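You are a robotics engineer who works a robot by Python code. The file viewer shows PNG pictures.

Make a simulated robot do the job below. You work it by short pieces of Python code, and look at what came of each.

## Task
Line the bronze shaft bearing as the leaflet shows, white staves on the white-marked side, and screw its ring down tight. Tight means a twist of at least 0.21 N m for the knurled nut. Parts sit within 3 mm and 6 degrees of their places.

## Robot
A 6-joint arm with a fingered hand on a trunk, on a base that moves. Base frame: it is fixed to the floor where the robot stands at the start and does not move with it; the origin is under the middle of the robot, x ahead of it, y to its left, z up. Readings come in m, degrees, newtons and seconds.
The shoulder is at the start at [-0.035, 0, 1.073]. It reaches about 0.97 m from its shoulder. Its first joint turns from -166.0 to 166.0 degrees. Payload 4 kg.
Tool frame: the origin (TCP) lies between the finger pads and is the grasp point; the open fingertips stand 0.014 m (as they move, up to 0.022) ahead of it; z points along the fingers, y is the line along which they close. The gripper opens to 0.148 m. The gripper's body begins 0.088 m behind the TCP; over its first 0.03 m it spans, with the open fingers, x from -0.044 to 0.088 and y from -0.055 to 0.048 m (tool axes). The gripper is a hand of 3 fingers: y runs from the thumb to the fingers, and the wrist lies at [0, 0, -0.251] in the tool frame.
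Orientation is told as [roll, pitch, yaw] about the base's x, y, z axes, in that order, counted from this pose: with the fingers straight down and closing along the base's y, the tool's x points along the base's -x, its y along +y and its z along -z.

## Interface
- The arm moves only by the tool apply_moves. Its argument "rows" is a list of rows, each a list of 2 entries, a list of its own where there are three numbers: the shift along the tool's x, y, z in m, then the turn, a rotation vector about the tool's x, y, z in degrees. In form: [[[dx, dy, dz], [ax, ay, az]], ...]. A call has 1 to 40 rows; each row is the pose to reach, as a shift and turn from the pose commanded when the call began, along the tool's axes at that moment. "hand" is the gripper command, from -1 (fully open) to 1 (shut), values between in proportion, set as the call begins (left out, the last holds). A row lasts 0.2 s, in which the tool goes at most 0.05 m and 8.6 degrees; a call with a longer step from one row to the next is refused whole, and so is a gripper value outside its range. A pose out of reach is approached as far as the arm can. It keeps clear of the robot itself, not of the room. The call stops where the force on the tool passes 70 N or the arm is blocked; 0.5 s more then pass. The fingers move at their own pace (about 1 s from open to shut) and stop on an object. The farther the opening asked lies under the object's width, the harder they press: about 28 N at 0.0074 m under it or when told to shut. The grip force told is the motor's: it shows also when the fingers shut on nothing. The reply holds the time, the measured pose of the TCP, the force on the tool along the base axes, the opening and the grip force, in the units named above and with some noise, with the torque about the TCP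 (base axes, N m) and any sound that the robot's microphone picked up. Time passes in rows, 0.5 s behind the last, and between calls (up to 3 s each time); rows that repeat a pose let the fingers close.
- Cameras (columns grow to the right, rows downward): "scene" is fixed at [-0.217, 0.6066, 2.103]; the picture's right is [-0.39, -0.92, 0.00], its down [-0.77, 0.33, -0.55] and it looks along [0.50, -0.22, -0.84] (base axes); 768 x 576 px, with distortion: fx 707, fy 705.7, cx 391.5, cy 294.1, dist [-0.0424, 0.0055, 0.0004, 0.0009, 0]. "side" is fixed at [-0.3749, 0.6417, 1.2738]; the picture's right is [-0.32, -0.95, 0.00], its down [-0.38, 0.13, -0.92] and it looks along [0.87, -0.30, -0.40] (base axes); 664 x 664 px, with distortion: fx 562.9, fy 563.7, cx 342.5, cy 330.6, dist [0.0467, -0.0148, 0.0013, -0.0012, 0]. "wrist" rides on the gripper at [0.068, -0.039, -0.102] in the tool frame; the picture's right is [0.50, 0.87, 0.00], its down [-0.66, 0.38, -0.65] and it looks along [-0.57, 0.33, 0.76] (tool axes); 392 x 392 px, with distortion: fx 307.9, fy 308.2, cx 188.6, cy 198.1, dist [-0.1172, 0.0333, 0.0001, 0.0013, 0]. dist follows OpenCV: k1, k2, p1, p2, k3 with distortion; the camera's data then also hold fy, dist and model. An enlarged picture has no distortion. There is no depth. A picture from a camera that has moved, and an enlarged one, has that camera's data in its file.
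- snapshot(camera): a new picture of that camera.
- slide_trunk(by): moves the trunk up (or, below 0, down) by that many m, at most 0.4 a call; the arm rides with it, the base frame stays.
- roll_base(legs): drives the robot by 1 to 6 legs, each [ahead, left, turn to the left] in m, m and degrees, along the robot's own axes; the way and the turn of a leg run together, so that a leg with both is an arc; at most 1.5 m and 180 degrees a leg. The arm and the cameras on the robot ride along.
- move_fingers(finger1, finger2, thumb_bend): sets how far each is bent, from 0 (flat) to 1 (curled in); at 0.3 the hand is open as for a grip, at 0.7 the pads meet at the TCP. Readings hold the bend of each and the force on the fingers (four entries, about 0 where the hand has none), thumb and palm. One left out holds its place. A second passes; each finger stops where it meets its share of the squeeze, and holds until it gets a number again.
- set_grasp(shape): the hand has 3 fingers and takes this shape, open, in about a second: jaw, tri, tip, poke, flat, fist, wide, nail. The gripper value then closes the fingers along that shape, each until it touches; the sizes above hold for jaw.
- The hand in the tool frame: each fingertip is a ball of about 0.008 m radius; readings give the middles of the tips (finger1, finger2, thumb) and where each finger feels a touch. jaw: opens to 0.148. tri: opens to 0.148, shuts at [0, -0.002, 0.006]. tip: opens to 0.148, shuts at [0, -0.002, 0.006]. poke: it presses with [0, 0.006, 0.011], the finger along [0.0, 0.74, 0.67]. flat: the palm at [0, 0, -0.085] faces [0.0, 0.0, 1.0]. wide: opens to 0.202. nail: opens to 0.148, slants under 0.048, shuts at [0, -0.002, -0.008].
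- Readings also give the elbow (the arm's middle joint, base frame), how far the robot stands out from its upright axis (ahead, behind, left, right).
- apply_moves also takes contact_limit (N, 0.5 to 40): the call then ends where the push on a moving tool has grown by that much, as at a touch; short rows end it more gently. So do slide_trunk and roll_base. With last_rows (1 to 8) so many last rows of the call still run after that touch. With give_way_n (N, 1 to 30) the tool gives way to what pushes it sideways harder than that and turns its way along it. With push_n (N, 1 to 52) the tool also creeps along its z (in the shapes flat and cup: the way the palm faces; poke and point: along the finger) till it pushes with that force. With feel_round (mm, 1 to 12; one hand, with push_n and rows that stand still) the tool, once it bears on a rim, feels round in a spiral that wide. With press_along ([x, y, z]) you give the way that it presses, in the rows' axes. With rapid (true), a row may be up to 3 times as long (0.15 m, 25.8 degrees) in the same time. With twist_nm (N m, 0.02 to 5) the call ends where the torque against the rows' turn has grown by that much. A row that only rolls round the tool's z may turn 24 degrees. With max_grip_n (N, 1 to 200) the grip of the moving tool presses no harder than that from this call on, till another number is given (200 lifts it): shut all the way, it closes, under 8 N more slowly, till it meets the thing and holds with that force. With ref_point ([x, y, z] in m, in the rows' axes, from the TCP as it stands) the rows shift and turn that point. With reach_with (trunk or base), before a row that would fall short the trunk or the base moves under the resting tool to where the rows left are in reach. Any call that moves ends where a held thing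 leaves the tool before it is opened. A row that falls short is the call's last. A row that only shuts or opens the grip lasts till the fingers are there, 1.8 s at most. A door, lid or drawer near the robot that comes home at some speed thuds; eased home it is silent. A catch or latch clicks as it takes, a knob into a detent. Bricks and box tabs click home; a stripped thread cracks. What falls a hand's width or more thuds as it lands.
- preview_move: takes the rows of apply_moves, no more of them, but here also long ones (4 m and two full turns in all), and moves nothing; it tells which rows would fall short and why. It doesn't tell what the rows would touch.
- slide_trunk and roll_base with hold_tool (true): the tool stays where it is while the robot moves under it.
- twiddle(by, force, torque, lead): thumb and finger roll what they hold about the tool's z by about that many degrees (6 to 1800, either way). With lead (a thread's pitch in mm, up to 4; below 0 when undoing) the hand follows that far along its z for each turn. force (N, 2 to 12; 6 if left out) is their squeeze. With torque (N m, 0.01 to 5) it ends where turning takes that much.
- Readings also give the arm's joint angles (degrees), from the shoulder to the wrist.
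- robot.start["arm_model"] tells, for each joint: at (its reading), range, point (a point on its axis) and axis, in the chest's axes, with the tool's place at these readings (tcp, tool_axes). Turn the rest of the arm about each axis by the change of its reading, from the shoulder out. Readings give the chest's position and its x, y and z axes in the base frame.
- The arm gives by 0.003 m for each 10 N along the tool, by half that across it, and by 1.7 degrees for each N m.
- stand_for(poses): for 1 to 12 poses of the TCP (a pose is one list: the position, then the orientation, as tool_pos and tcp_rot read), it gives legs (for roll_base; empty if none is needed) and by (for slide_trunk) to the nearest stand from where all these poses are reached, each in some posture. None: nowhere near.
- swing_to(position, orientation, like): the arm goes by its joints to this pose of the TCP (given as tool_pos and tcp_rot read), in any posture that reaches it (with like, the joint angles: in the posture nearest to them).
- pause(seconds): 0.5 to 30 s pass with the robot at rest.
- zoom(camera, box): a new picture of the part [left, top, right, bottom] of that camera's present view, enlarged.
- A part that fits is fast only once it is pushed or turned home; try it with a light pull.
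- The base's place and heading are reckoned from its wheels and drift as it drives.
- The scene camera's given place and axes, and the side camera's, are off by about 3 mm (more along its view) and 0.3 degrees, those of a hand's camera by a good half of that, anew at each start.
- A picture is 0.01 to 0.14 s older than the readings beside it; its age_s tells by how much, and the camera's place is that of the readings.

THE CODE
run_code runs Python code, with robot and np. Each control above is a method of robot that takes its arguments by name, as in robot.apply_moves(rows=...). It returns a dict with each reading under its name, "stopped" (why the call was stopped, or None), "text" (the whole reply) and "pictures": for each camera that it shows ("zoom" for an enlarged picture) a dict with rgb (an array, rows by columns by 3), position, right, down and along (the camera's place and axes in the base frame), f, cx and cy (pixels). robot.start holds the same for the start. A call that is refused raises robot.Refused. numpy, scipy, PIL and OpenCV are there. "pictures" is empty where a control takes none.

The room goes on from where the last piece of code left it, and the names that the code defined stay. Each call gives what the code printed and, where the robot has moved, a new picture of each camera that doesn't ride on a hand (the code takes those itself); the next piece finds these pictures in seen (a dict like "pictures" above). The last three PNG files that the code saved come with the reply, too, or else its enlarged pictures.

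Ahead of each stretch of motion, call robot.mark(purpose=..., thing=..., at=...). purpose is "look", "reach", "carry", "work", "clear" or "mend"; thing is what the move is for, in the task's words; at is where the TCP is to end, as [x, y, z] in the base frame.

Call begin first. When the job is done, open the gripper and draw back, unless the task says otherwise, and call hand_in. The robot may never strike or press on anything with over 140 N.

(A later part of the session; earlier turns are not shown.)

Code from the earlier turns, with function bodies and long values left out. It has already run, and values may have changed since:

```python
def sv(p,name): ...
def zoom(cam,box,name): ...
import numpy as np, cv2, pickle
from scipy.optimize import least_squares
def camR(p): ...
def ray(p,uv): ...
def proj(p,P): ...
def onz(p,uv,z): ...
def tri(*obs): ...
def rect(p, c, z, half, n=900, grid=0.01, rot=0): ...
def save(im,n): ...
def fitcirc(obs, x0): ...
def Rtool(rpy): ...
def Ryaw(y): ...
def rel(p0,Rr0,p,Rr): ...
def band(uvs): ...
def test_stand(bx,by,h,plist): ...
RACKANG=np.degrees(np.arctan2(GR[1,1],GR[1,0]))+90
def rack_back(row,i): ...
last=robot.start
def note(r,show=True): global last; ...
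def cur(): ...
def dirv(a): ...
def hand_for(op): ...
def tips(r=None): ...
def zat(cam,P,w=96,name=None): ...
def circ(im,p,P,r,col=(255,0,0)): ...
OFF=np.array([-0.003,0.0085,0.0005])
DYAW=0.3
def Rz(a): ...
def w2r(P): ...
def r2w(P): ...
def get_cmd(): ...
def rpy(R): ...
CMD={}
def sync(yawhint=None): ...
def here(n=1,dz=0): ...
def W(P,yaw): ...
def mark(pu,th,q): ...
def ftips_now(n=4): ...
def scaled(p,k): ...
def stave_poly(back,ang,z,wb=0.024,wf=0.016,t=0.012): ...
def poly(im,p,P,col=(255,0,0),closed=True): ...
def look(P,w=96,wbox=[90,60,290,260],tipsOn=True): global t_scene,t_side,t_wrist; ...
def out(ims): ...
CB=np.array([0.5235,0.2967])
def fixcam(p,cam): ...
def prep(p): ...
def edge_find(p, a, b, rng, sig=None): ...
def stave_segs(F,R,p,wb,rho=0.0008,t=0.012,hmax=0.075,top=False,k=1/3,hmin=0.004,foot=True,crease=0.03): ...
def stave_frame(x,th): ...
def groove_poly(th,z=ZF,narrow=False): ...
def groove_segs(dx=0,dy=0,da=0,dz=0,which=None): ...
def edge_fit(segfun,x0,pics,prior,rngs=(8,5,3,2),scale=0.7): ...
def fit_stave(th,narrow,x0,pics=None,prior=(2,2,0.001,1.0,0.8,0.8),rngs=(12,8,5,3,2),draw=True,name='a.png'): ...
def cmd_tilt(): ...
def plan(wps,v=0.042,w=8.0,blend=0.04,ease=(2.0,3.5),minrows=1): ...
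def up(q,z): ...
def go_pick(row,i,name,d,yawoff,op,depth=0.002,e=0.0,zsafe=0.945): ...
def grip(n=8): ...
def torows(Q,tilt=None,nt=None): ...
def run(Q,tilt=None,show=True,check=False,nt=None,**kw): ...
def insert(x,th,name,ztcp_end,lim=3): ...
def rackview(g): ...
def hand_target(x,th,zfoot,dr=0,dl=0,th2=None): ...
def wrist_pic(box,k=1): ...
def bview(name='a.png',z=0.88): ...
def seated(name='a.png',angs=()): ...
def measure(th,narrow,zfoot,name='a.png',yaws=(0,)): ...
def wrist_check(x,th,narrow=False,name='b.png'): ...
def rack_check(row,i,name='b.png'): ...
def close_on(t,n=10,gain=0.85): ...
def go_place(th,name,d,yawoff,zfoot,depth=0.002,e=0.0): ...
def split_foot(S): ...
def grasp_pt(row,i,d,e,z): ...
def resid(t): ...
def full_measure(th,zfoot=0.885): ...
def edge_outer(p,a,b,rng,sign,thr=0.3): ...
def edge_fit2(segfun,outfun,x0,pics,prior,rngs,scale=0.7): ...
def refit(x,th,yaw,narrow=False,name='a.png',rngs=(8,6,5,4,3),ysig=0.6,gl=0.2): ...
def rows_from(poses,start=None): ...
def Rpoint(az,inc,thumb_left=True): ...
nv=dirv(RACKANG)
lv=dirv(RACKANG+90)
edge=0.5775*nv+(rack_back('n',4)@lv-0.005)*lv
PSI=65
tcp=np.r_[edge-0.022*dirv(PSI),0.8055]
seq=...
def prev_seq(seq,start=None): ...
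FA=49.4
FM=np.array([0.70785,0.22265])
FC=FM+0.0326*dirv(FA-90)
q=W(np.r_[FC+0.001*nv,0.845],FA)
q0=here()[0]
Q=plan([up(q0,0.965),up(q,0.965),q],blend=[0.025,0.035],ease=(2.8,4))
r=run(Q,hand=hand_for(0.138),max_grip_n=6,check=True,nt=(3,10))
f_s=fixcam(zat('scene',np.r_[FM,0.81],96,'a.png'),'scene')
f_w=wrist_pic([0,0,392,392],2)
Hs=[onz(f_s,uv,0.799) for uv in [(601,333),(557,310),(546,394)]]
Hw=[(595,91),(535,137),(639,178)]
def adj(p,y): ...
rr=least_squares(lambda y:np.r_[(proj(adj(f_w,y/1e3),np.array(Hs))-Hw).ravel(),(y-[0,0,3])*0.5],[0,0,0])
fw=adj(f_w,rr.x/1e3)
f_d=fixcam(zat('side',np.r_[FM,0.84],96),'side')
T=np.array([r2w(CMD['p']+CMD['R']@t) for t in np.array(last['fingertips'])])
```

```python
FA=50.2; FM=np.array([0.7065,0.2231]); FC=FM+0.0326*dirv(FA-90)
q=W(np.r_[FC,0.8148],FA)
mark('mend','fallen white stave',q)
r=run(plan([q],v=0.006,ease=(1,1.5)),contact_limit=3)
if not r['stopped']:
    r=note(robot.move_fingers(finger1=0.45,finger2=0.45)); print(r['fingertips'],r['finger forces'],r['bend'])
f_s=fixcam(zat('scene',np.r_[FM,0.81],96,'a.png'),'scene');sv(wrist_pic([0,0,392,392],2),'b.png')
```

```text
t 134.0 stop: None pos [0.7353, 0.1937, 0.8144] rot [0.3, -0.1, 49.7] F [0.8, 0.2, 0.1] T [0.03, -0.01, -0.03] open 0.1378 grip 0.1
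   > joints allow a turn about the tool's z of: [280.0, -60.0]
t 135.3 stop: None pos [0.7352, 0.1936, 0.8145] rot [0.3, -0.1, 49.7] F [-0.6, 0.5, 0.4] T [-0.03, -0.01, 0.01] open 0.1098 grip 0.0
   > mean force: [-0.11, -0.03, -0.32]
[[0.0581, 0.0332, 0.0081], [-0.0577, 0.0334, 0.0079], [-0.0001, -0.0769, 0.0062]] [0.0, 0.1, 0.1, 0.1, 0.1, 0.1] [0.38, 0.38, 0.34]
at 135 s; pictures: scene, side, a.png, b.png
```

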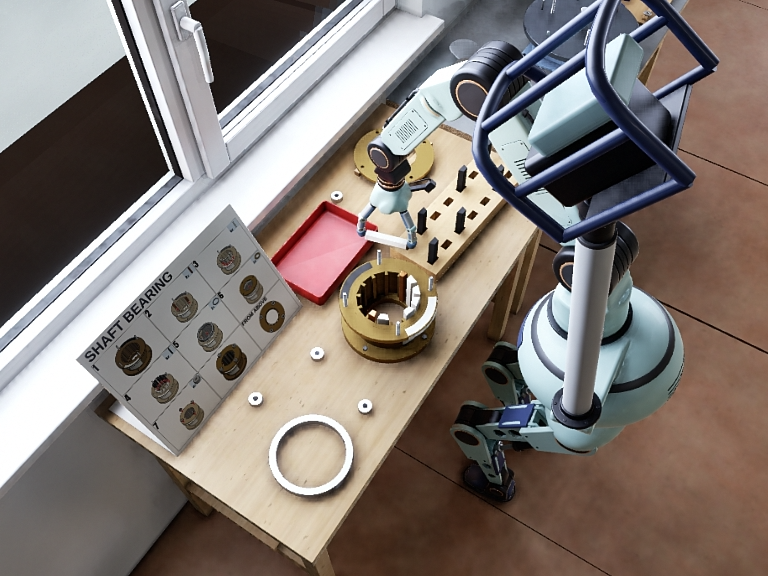

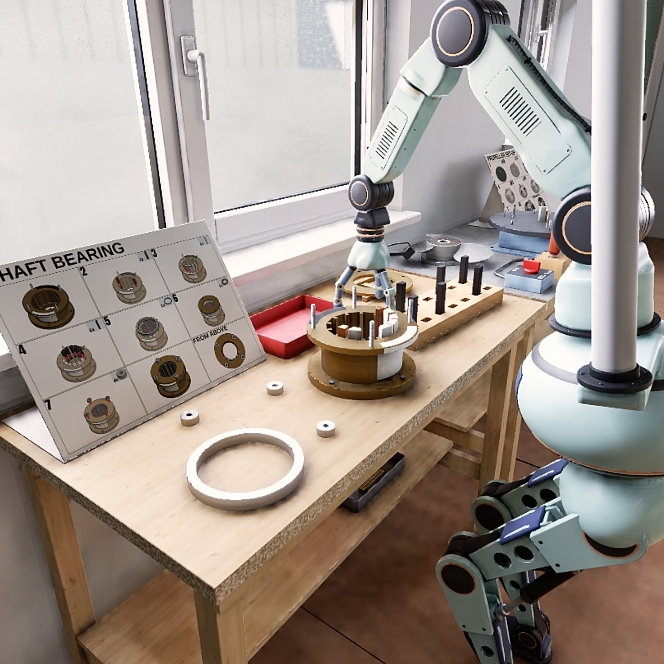

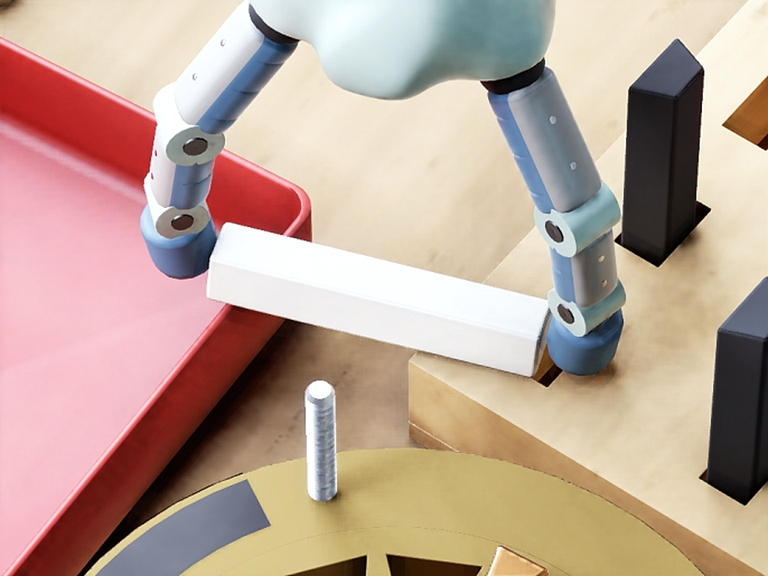

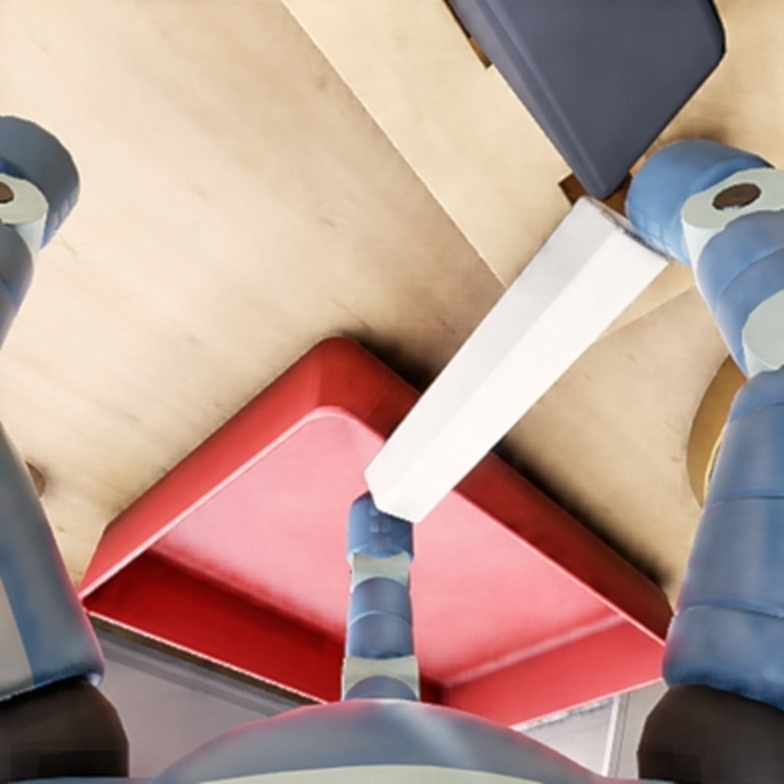

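```python
print(ftips_now())
r=note(robot.move_fingers(finger1=0.45,finger2=0.45)); print(r['fingertips'],r['finger forces'],r['bend'])
f_s=fixcam(zat('scene',np.r_[FM,0.81],96,'a.png'),'scene')
```

```text
[[ 0.0585  0.0327  0.0079]
 [-0.0577  0.0328  0.0079]
 [ 0.0003 -0.0768  0.0062]]
t 136.4 stop: None pos [0.7352, 0.1936, 0.8144] rot [0.3, -0.1, 49.7] F [-0.6, 0.2, 0.3] T [0.01, -0.01, -0.01] open 0.1082 grip 1.5
   > mean force: [0.05, -0.02, 0.19]
   > touch: [[0.05, 0.0322, 0.0074], [-0.0499, 0.0317, 0.0069], -]
[[0.0569, 0.0318, 0.0077], [-0.0555, 0.0324, 0.0069], [-0.0001, -0.0769, 0.0062]] [1.5, 1.5, 0.0, 0.0, 0.0, 0.0] [0.39, 0.39, 0.35]
at 136 s; pictures: scene, side, a.png
```

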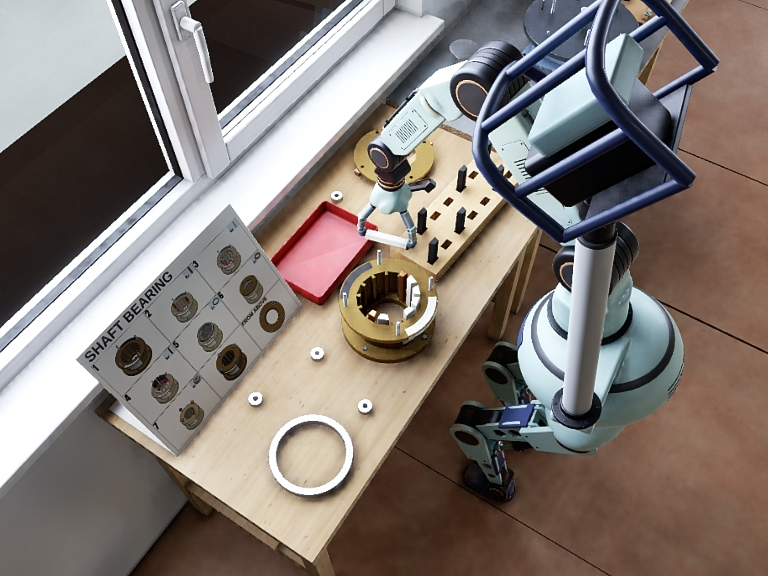

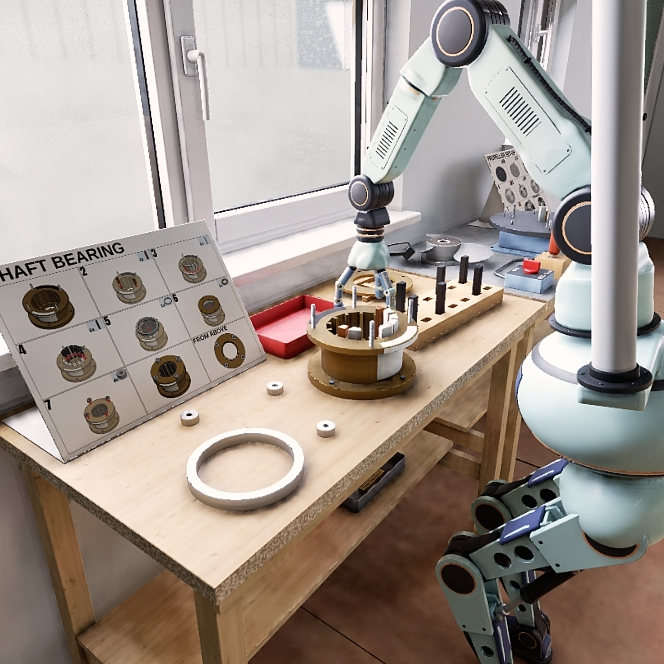

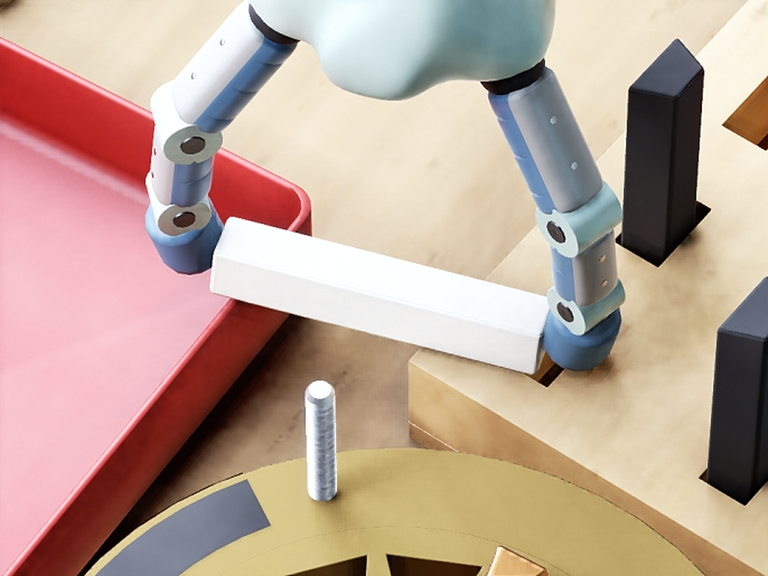

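```python
q0=here()[0]
r=run(plan([q0+[0,0,0.006,0]],v=0.004,ease=(1,1)),max_grip_n=12); print(r['fingertips'],r['finger forces'],r['bend'])
f_s=fixcam(zat('scene',np.r_[FM,0.81],96,'a.png'),'scene');sv(wrist_pic([130,60,370,300],2),'b.png')
```

```text
t 137.3 stop: None pos [0.7348, 0.1941, 0.8199] rot [0.3, -0.1, 49.7] F [0.3, -0.8, -1.0] T [0.02, 0.0, 0.0] open 0.1083 grip 1.9
   > touch: [[0.05, 0.0318, 0.0072], [-0.0498, 0.0321, 0.0068], -]
   > joints allow a turn about the tool's z of: [280.0, -60.0]
[[0.0569, 0.0318, 0.0077], [-0.0555, 0.0324, 0.0069], [-0.0001, -0.0769, 0.0062]] [1.5, 1.4, 0.1, 0.1, 0.1, 0.1] [0.39, 0.39, 0.35]
at 137 s; pictures: scene, side, a.png, b.png
```

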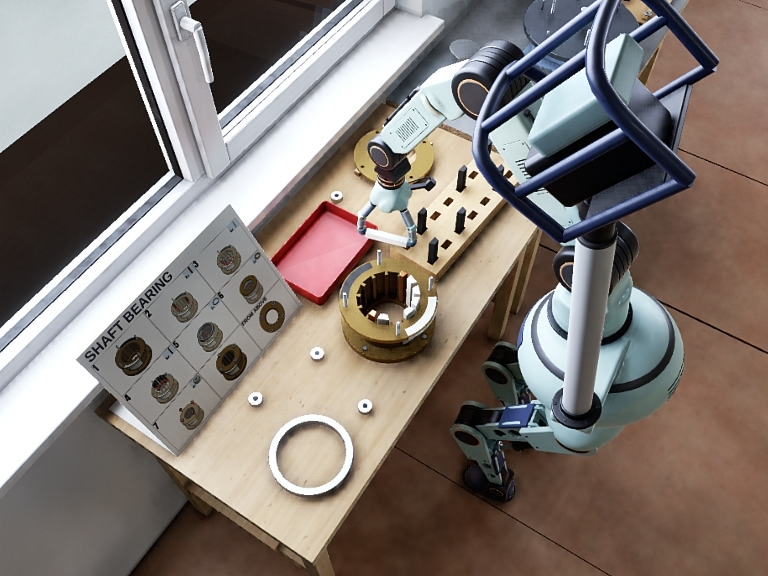

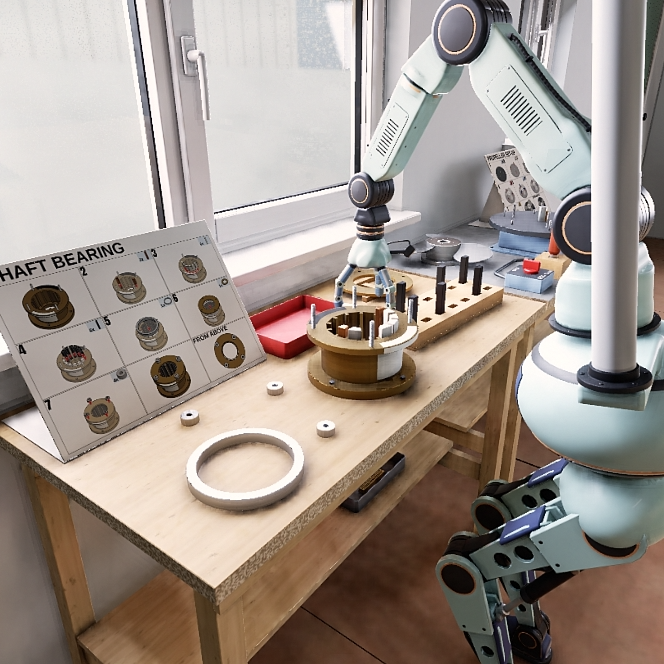

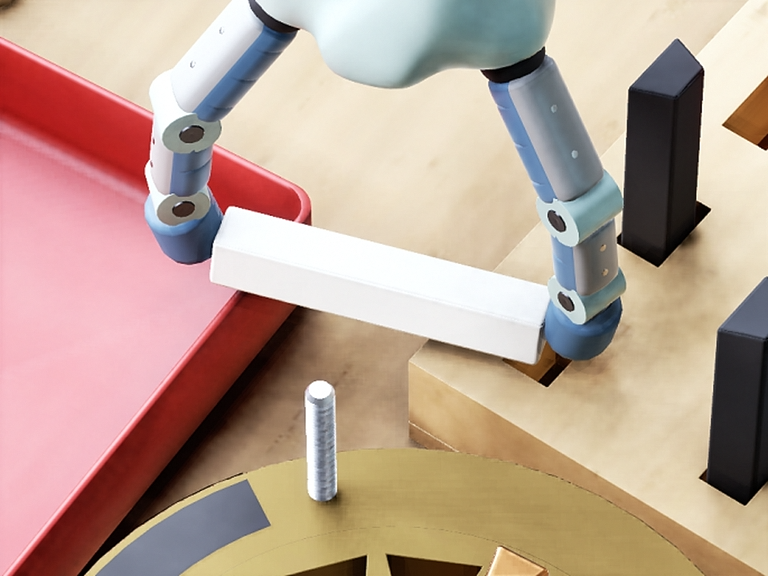

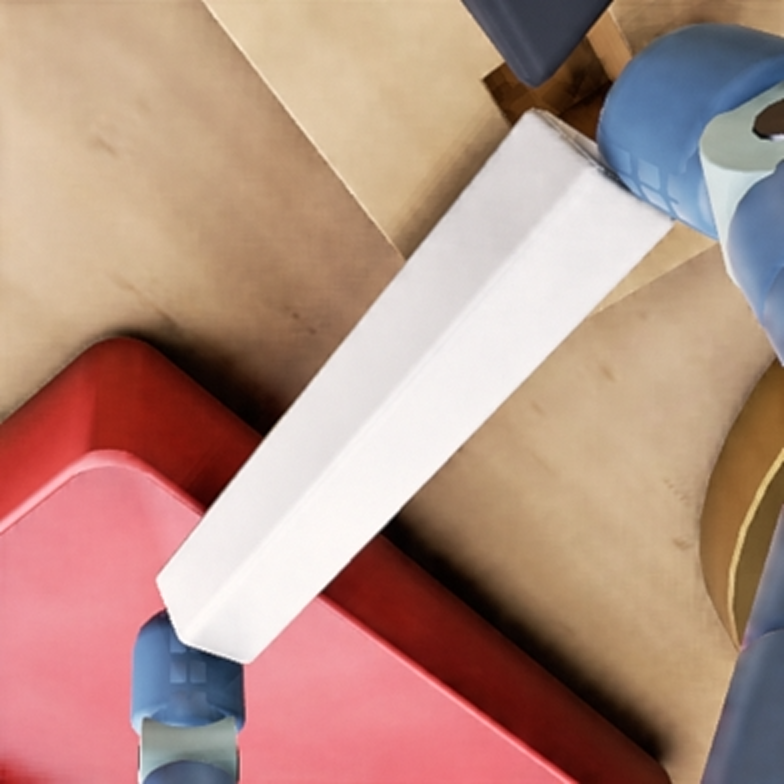

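```python
r=note(robot.move_fingers(finger1=0.45,finger2=0.45)); print(r['fingertips'],r['finger forces'],r['bend'])
ff=r['finger forces']
if min(ff[:2])>1.2:
    M1=edge+0.012*dirv(PSI); q=W(np.r_[M1+0.032*dirv(PSI+90),0.828],PSI-180); q0=here()[0]
    mark('mend','fallen white stave',q)
    Q=plan([up(q0,0.908),up(q,0.908),q],v=0.03,w=8,blend=[0.02,0.02],ease=(3,3.5))
    r=run(Q,check=True);print(len(Q),q,r['fingertips'],r['finger forces'])
    f_d=fixcam(zat('side',np.r_[M1,0.83],96,'a.png'),'side');sv(wrist_pic([130,60,370,300],2),'b.png')
```

```text
t 138.2 stop: None pos [0.7348, 0.1941, 0.8199] rot [0.3, -0.1, 49.7] F [-0.1, -0.8, 0.5] T [-0.04, 0.0, 0.01] open 0.1074 grip 3.0
   > mean force: [-0.31, 0.06, -0.39]
   > touch: [[0.051, 0.0311, 0.007], [-0.0492, 0.0313, 0.0067], -]
[[0.0575, 0.0308, 0.007], [-0.0546, 0.0304, 0.0071], [-0.0001, -0.0769, 0.0062]] [3.0, 2.9, 0.0, 0.0, 0.0, 0.1] [0.39, 0.4, 0.35]
t 144.6 stop: None pos [0.6782, -0.046, 0.827] rot [0.0, -0.3, -115.0] F [0.9, 0.3, -1.0] T [0.01, 0.0, -0.02] open 0.1074 grip 2.8
   > touch: [[0.0508, 0.0315, 0.0069], [-0.0492, 0.0311, 0.0073], -]
   > joints allow a turn about the tool's z of: [160.0, -180.0]
30 [   0.6781   -0.0449    0.8275 -115.3   ] [[0.0575, 0.0308, 0.007], [-0.0546, 0.0304, 0.0071], [-0.0001, -0.0769, 0.0062]] [2.9, 2.8, 0.0, 0.1, 0.0, 0.0]
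at 145 s; pictures: scene, side, a.png, b.png
```

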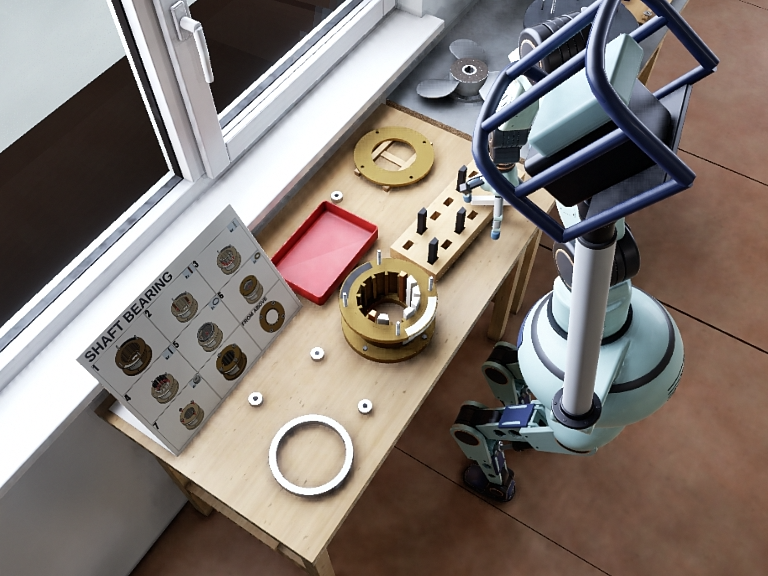

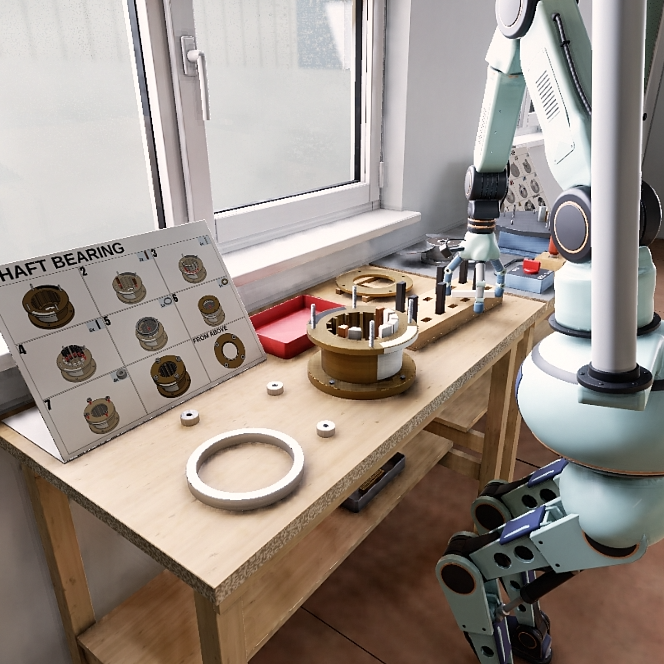

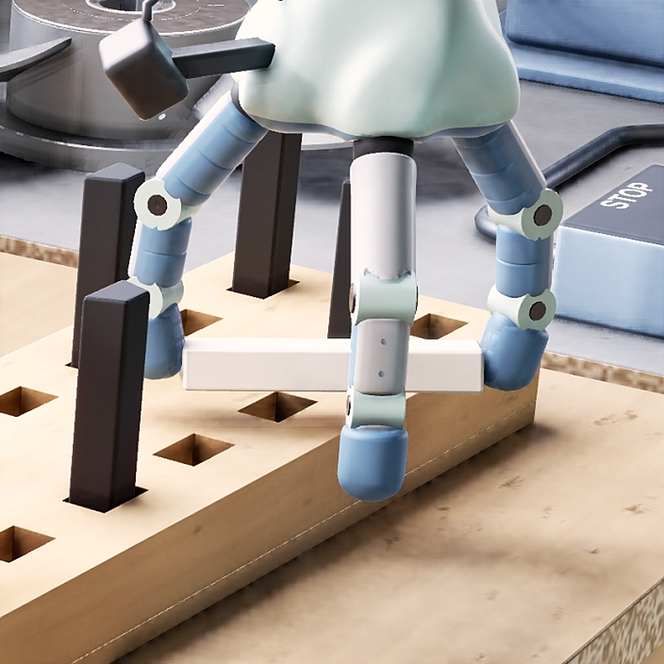

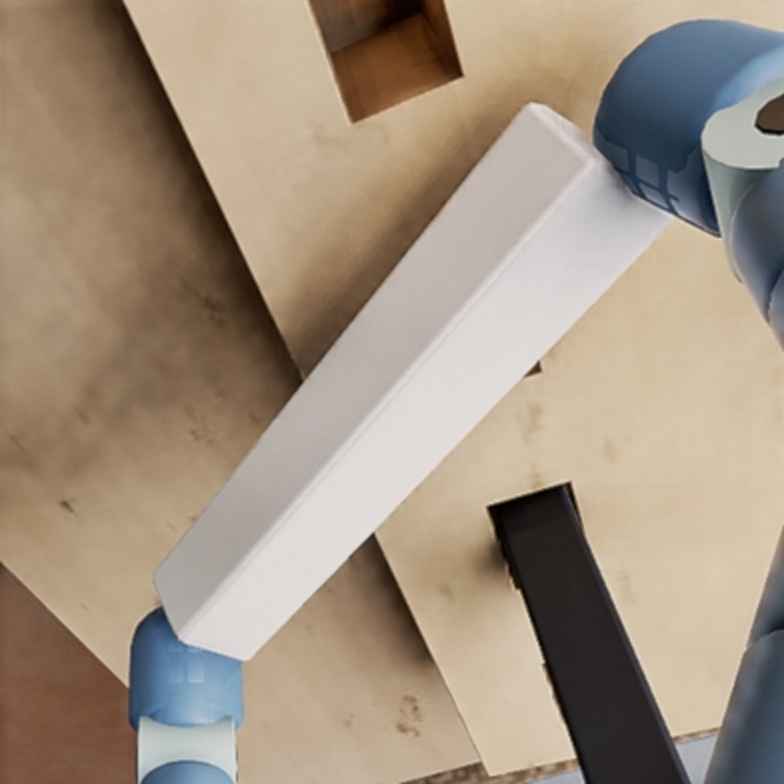

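```python
print('ends from side picture',onz(f_d,(185,390),0.8125),onz(f_d,(483,391),0.8155),'edge',edge,M1)
q=here()[0];q[2]=0.8138-OFF[2]
mark('mend','fallen white stave',q)
r=run(plan([q],v=0.004,ease=(1,2)),contact_limit=2.5);print(r['finger forces'])
f_d=fixcam(zat('side',np.r_[M1,0.82],96,'a.png'),'side');sv(wrist_pic([130,60,370,300],2),'b.png')
```

```text
ends from side picture [ 0.7159 -0.0009  0.8125] [ 0.6756 -0.091   0.8155] edge [ 0.7002 -0.0611] [ 0.7053 -0.0502]
t 146.0 stop: None pos [0.6778, -0.0447, 0.8146] rot [-0.1, 0.1, -115.5] F [0.0, -0.8, 0.5] T [0.04, -0.04, 0.03] open 0.1074 grip 2.9
   > touch: [[0.0504, 0.0314, 0.0069], [-0.0481, 0.0306, 0.0072], -]
   > joints allow a turn about the tool's z of: [170.0, -170.0]
[2.8, 2.8, 0.0, 0.0, 0.0, 0.0]
at 146 s; pictures: scene, side, a.png, b.png
```

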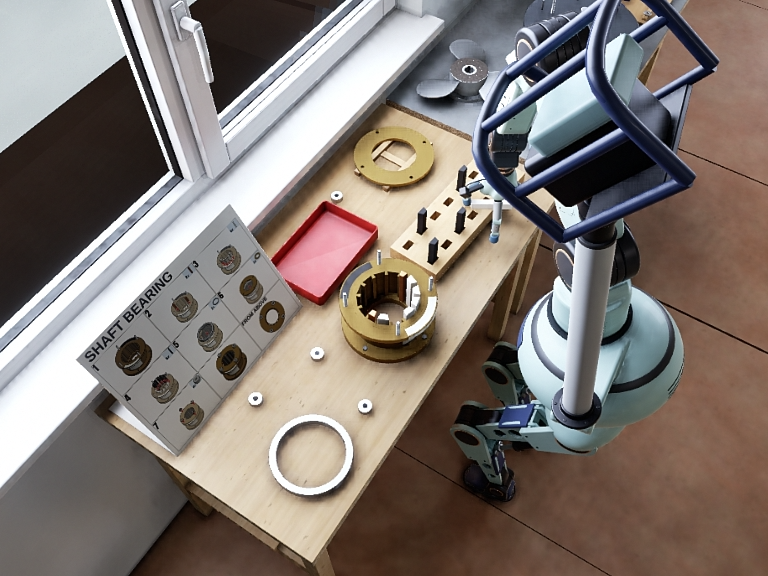

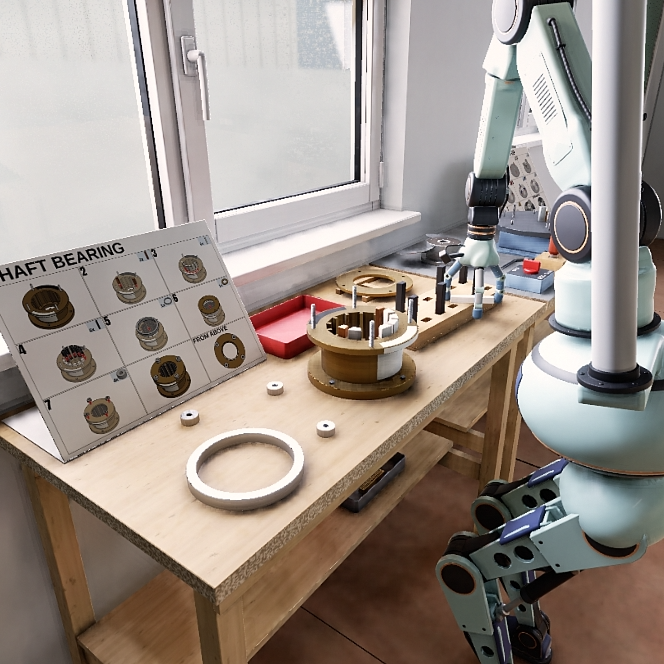

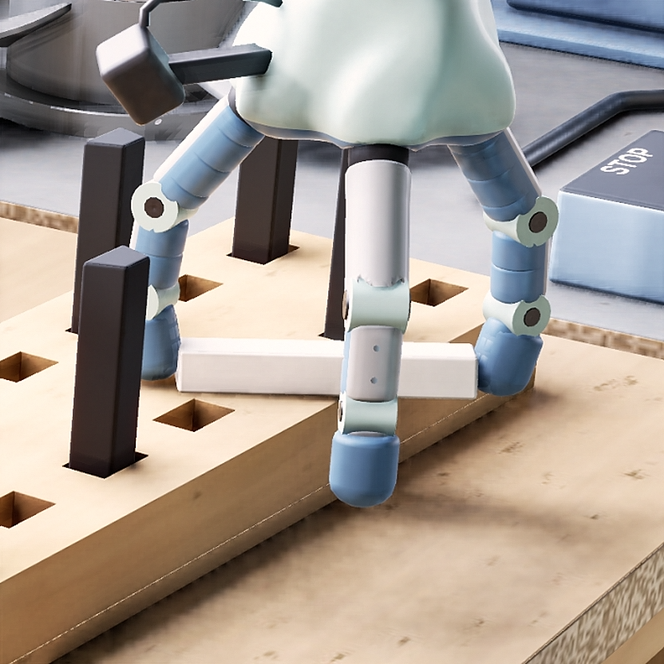

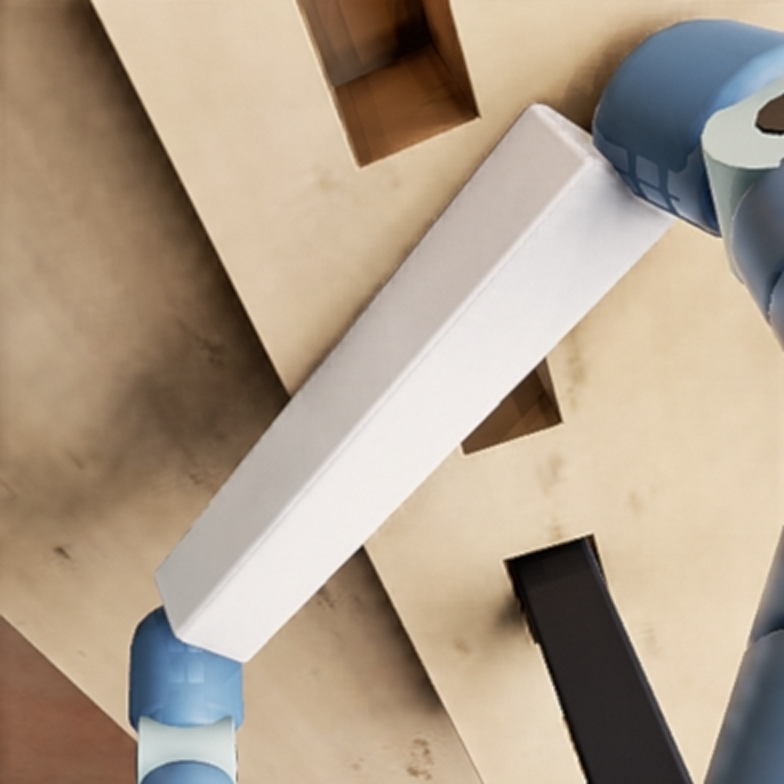

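```python
from scipy.spatial.transform import Slerp
def run_poses(PR,check=True,**kw):
    rows=[];prev=np.zeros(3)
    for r_ in rows_from(PR):
        rv=np.array(r_[1]);n=np.linalg.norm(rv)
        if n>1e-6 and np.linalg.norm(rv*(1-360/n)-prev)<np.linalg.norm(rv-prev): rv=rv*(1-360/n)
        prev=rv;rows.append([r_[0],list(map(float,rv))])
    if check:
        t=robot.preview_move(rows=rows)['text'].split('\n')[0]
        if 'every row' not in t: raise RuntimeError(t)
    r=note(robot.apply_moves(rows=rows,**kw))
    if r['stopped'] or 'short' in r['text']: sync()
    else: CMD.update(p=np.array(PR[-1][0]),R=PR[-1][1])
    return r
def plan5(start,wps,Rfun,v=0.035,w=8.0,blend=0.03,ease=(2.5,3.5)):
    # waypoints (x,y,z,a,b): two angles that Rfun turns into an orientation
    W_=np.array([start]+list(wps),float);pts=[W_[0]]
    for i in range(1,len(W_)-1):
        a,b,c=W_[i-1],W_[i],W_[i+1]; la=np.linalg.norm((b-a)[:3]);lc=np.linalg.norm((c-b)[:3]); bl=blend[i-1] if np.ndim(blend) else blend
        s=b+(a-b)*min(0.5,bl/max(la,1e-6));e=b+(c-b)*min(0.5,bl/max(lc,1e-6))
        for t in np.linspace(0,1,25): pts.append((1-t)**2*s+2*t*(1-t)*b+t*t*e)
    pts.append(W_[-1]);pts=np.array(pts);d=np.diff(pts,axis=0)
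    cost=np.maximum(np.linalg.norm(d[:,:3],axis=1)/v,np.linalg.norm(d[:,3:],axis=1)/w)+1e-9
    S=np.r_[0,np.cumsum(cost)];L=S[-1];n=int(np.ceil(L))
    while True:
        k=np.arange(n)+0.5; sp=np.minimum(1,np.minimum((k/ease[0])**1.6,((n-k)/ease[1])**1.6))
        if sp.sum()>=L: break
        n+=1
    s=np.cumsum(sp)/sp.sum()*L; Q=np.stack([np.interp(s,S,pts[:,j]) for j in range(5)],1)
    return [(q[:3],Rfun(q[3],q[4])) for q in Q]
print(np.abs(Rpoint(PSI-DYAW,90)-CMD['R']).max())
q0=here()[0]
mark('mend','fallen white stave',up(q0,0.875))
r=run(np.array([q0+[0,0,dz,0] for dz in (0.0003,0.002,0.012,0.035,0.06)]),hand=hand_for(0.135))
free=M1-0.05*dirv(PSI); ALPHA=20
pre=np.r_[free-0.028*dirv(PSI)+0.006*dirv(PSI+90),0.8085]
back=np.r_[pre[:2]-0.02*dirv(PSI),0.87]
PR=plan5(np.r_[CMD['p'],PSI-DYAW,90],[np.r_[w2r(np.r_[(pre[:2]+r2w(CMD['p'])[:2])/2,0.905]),PSI-DYAW,62],np.r_[w2r(back),PSI-DYAW,ALPHA+6],np.r_[w2r(pre),PSI-DYAW,ALPHA]],Rpoint,v=0.02,w=7,blend=0.02,ease=(1.5,4))
mark('mend','fallen white stave',PR[-1][0])
r=run_poses(PR,hand=hand_for(0.033));print(len(PR),CMD['p'],r['fingertips'],r['joint angles'])
f_d=fixcam(zat('side',np.r_[free,0.81],96),'side');f_s=fixcam(zat('scene',np.r_[free,0.81],96,'c.png'),'scene')
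im=f_d['rgb'].copy()
for t in np.array(last['fingertips']): circ(im,f_d,r2w(CMD['p']+CMD['R']@t),0.008)
save(im,'a.png');sv(wrist_pic([80,60,300,280],2),'b.png')
```

```text
1.1102230246251565e-16
t 148.1 stop: None pos [0.6774, -0.0462, 0.874] rot [0.0, 0.1, -115.5] F [0.3, 0.2, -0.2] T [-0.03, 0.04, -0.01] open 0.1351 grip 0.1
   > joints allow a turn about the tool's z of: [160.0, -180.0]
t 151.7 stop: None pos [0.6693, -0.1258, 0.8074] rot [0.2, 69.8, -115.1] F [-0.9, 0.7, 0.4] T [0.01, 0.0, 0.02] open 0.033 grip 0.1
   > joints allow a turn about the tool's z of: [260.0, -80.0]
16 [ 0.6683 -0.1265  0.808 ] [[0.0209, 0.012, 0.0063], [-0.0214, 0.0118, 0.0064], [-0.0003, -0.0237, 0.006]] [85.4, 57.7, 0.0, 120.1, 68.8, 79.4, -92.4]
at 152 s; pictures: scene, side, c.png, a.png, b.png
```

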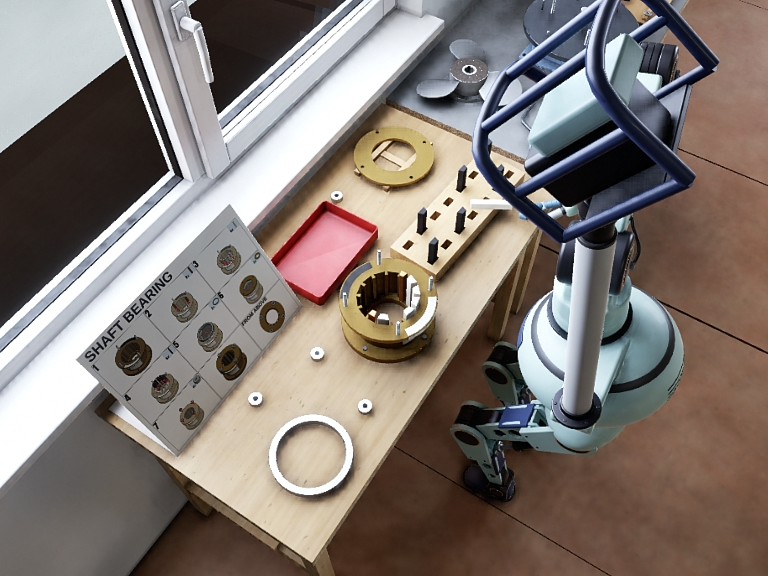

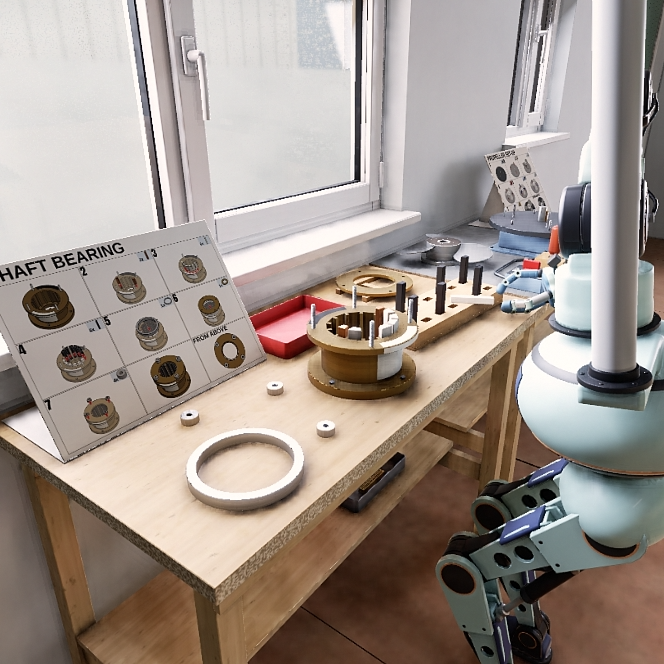

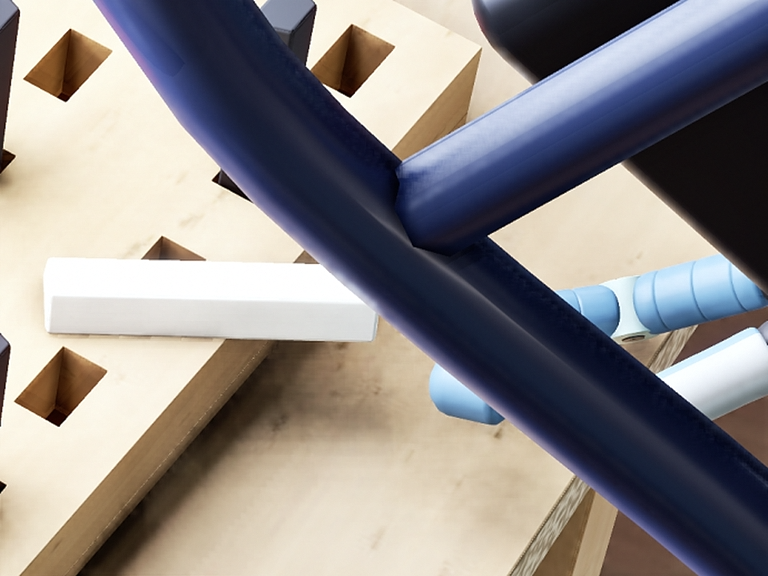

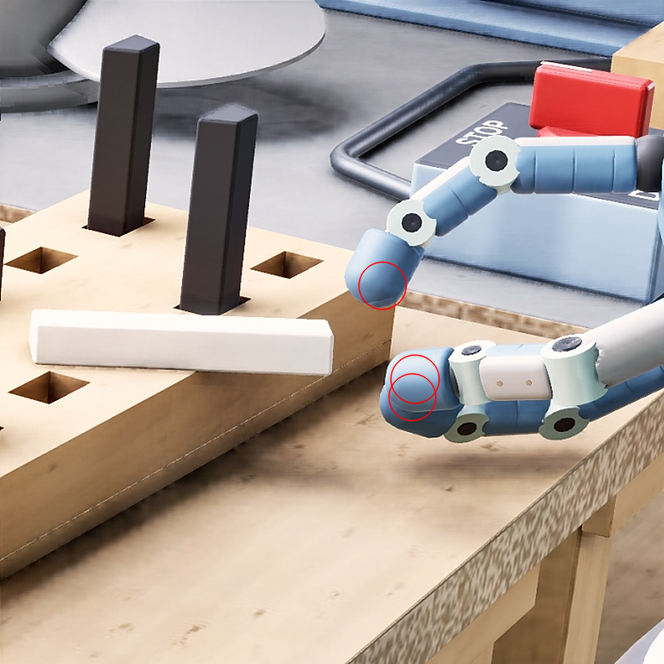

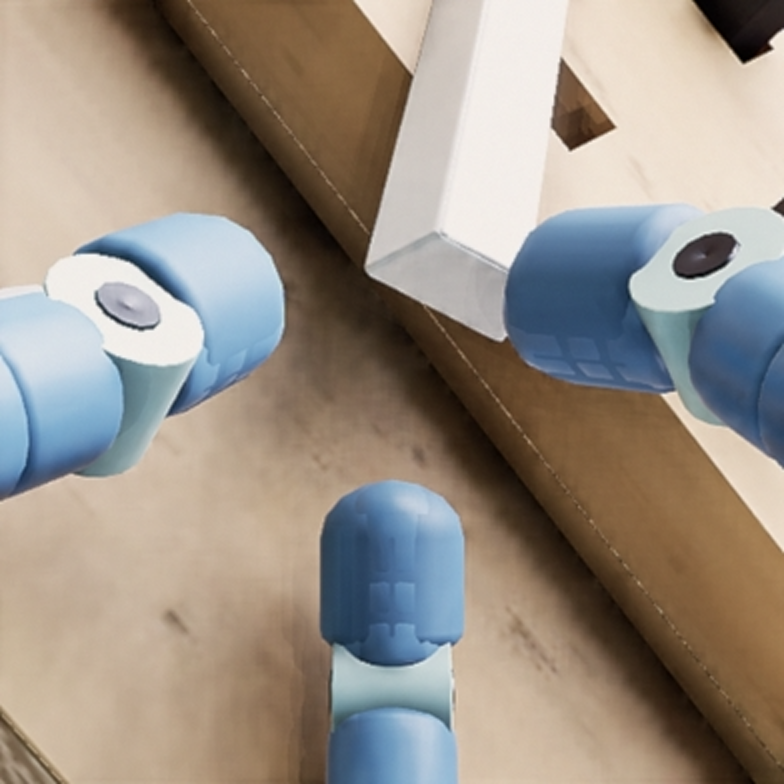

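```python
A_,e1=tri((f_s,(49,333)),(f_d,(37,363)));B_,e2=tri((f_s,(374,341)),(f_d,(331,374)));print(A_,e1,B_,e2)
A2=onz(f_s,(49,333),0.7993)[:2];B2=onz(f_s,(374,341),0.7993)[:2];psi=np.degrees(np.arctan2(*(A2-B2)[::-1]));free2=B2-0.0116*dirv(psi+90)-0.0005*dirv(psi);print(psi,free2,free)
fw=wrist_pic([80,60,300,280],2)
print('wrist: back-left',onz(fw,(366,270),0.7993),'back-right',onz(fw,(500,341),0.7993),'front-left',onz(fw,(442,231),0.812),'want',free2+0.0116*dirv(psi+90),free2-0.0116*dirv(psi+90),free2+0.0073*dirv(psi+90))
```

```text
[ 0.7158 -0.0005  0.7998] 0.00013661445941924623 [ 0.6744 -0.089   0.7999] 0.00019321555856065755
64.96237405597118 [ 0.6852 -0.0946] [ 0.6841 -0.0956]
wrist: back-left [ 0.6758 -0.0875  0.7993] back-right [ 0.6967 -0.0977  0.7993] front-left [ 0.6807 -0.0891  0.812 ] want [ 0.6747 -0.0896] [ 0.6957 -0.0995] [ 0.6786 -0.0915]
at 152 s; pictures: 379_zoom.png
```

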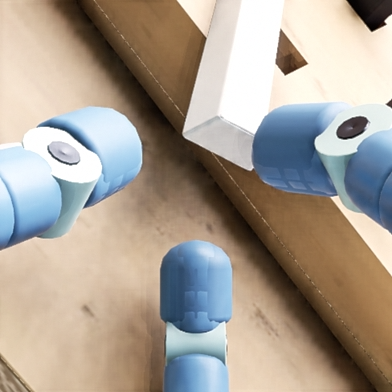

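```python
gp=np.r_[free2+0.0125*dirv(PSI)+0.0055*dirv(PSI+90),0.8082]
P0=CMD['p'].copy();P1=w2r(gp);Rg=CMD['R'].copy()
mark('mend','fallen white stave',P1)
r=run_poses([(P0+(P1-P0)*f,Rg) for f in np.linspace(1/8,1,8)],contact_limit=2.5)
if not r['stopped']:
    r=run_poses([(P1,Rg)]*2,hand=1,max_grip_n=10);print(r['fingertips'],r['finger forces'])
f_d=fixcam(zat('side',np.r_[free,0.81],96,'a.png'),'side');sv(wrist_pic([100,60,280,260],2),'b.png')
```

```text
t 153.8 stop: None pos [0.6867, -0.0893, 0.8083] rot [0.2, 69.8, -115.0] F [0.2, -0.1, -0.3] T [-0.01, 0.02, 0.02] open 0.033 grip 0.1
   > joints allow a turn about the tool's z of: [260.0, -70.0]
t 155.9 stop: None pos [0.6865, -0.0894, 0.8086] rot [0.3, 70.2, -115.0] F [1.1, -0.1, 1.6] T [0.1, -0.07, 0.0] open 0.0117 grip 8.9
   > mean force: [-0.05, -0.18, 0.49]
   > touch: [[0.0082, 0.0073, 0.0121], [-0.009, 0.0058, 0.0045], [-0.002, -0.0019, 0.0055]]
   > joints allow a turn about the tool's z of: [260.0, -70.0]
[[0.0133, 0.0051, 0.0054], [-0.0146, 0.0057, 0.0055], [0.0001, -0.0078, 0.0038]] [8.5, 7.7, 0.0, 0.1, 3.4, 0.0]
at 156 s; pictures: scene, side, a.png, b.png
```

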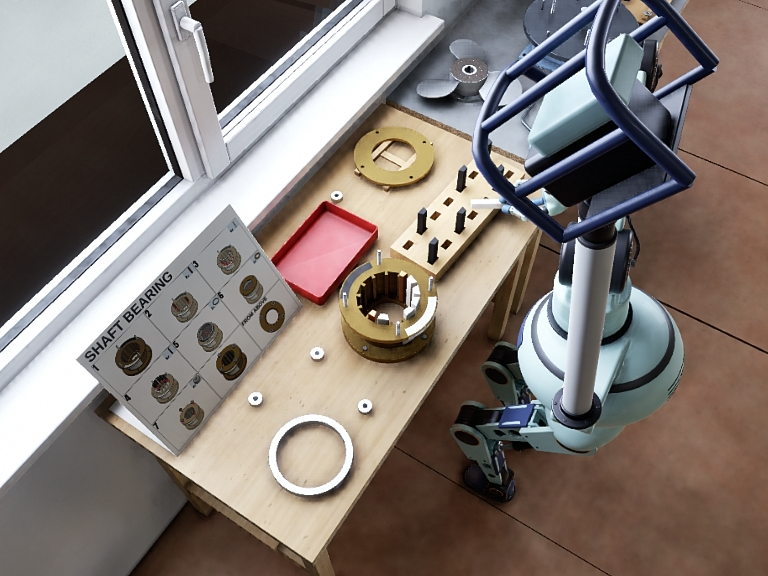

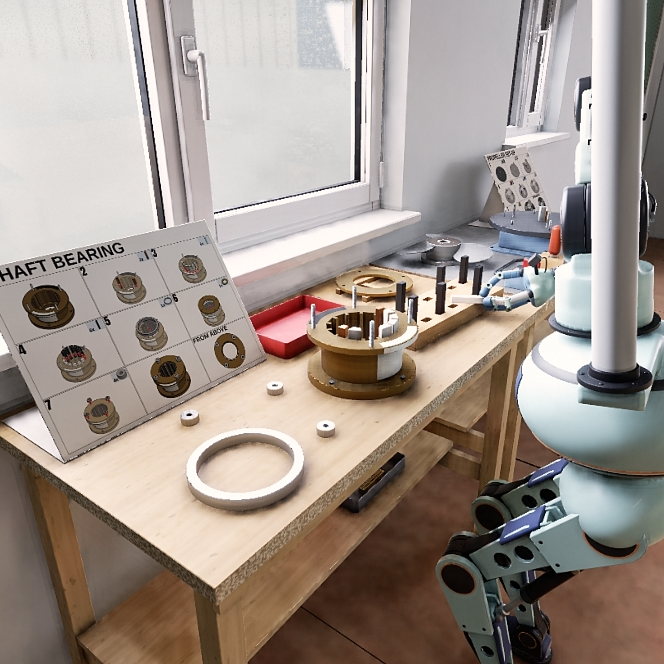

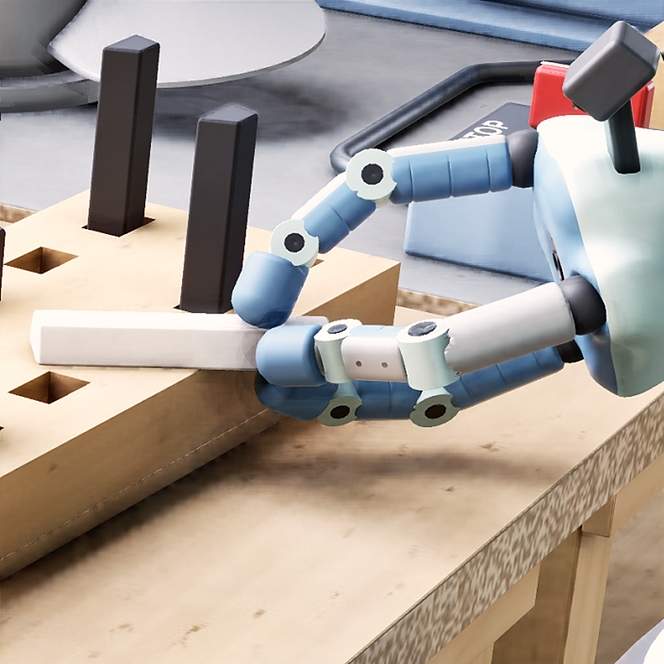

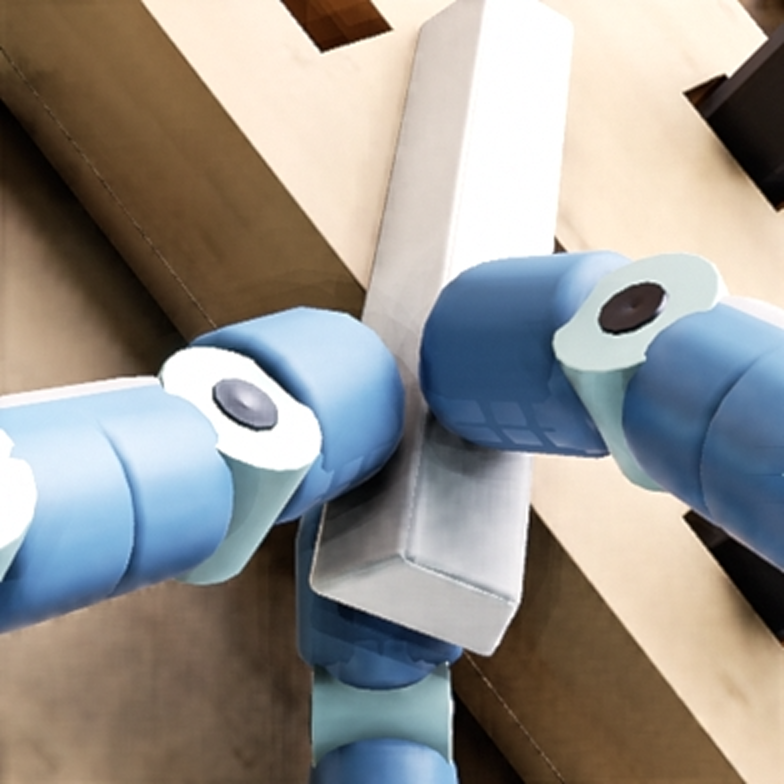

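```python
P0=CMD['p'].copy()
PR=[(P0+np.r_[f*dirv(PSI),h],Rg) for f,h in [(0,0.002),(0.0003,0.007),(0.001,0.013),(0.0022,0.019),(0.0037,0.025),(0.005,0.031),(0.005,0.037),(0.005,0.040)]]
mark('mend','fallen white stave',PR[-1][0])
r=run_poses(PR);print(r['fingertips'],r['finger forces'])
f_d=fixcam(zat('side',np.r_[free,0.83],96,'a.png'),'side');sv(wrist_pic([100,60,280,260],2),'b.png')
```

```text
t 157.8 stop: None pos [0.6902, -0.0845, 0.8476] rot [0.2, 69.8, -115.0] F [0.1, -0.1, -0.7] T [-0.01, 0.02, 0.0] open 0.0117 grip 10.4
   > touch: [[0.0061, 0.0055, 0.0053], [-0.008, 0.0062, 0.0043], [-0.0026, -0.0014, 0.0041]]
   > joints allow a turn about the tool's z of: [260.0, -80.0]
[[0.01, 0.0061, 0.0049], [-0.0135, 0.0059, 0.0054], [0.0, -0.007, 0.003]] [8.9, 9.9, 0.0, 0.0, 2.6, 0.0]
at 158 s; pictures: scene, side, a.png, b.png
```

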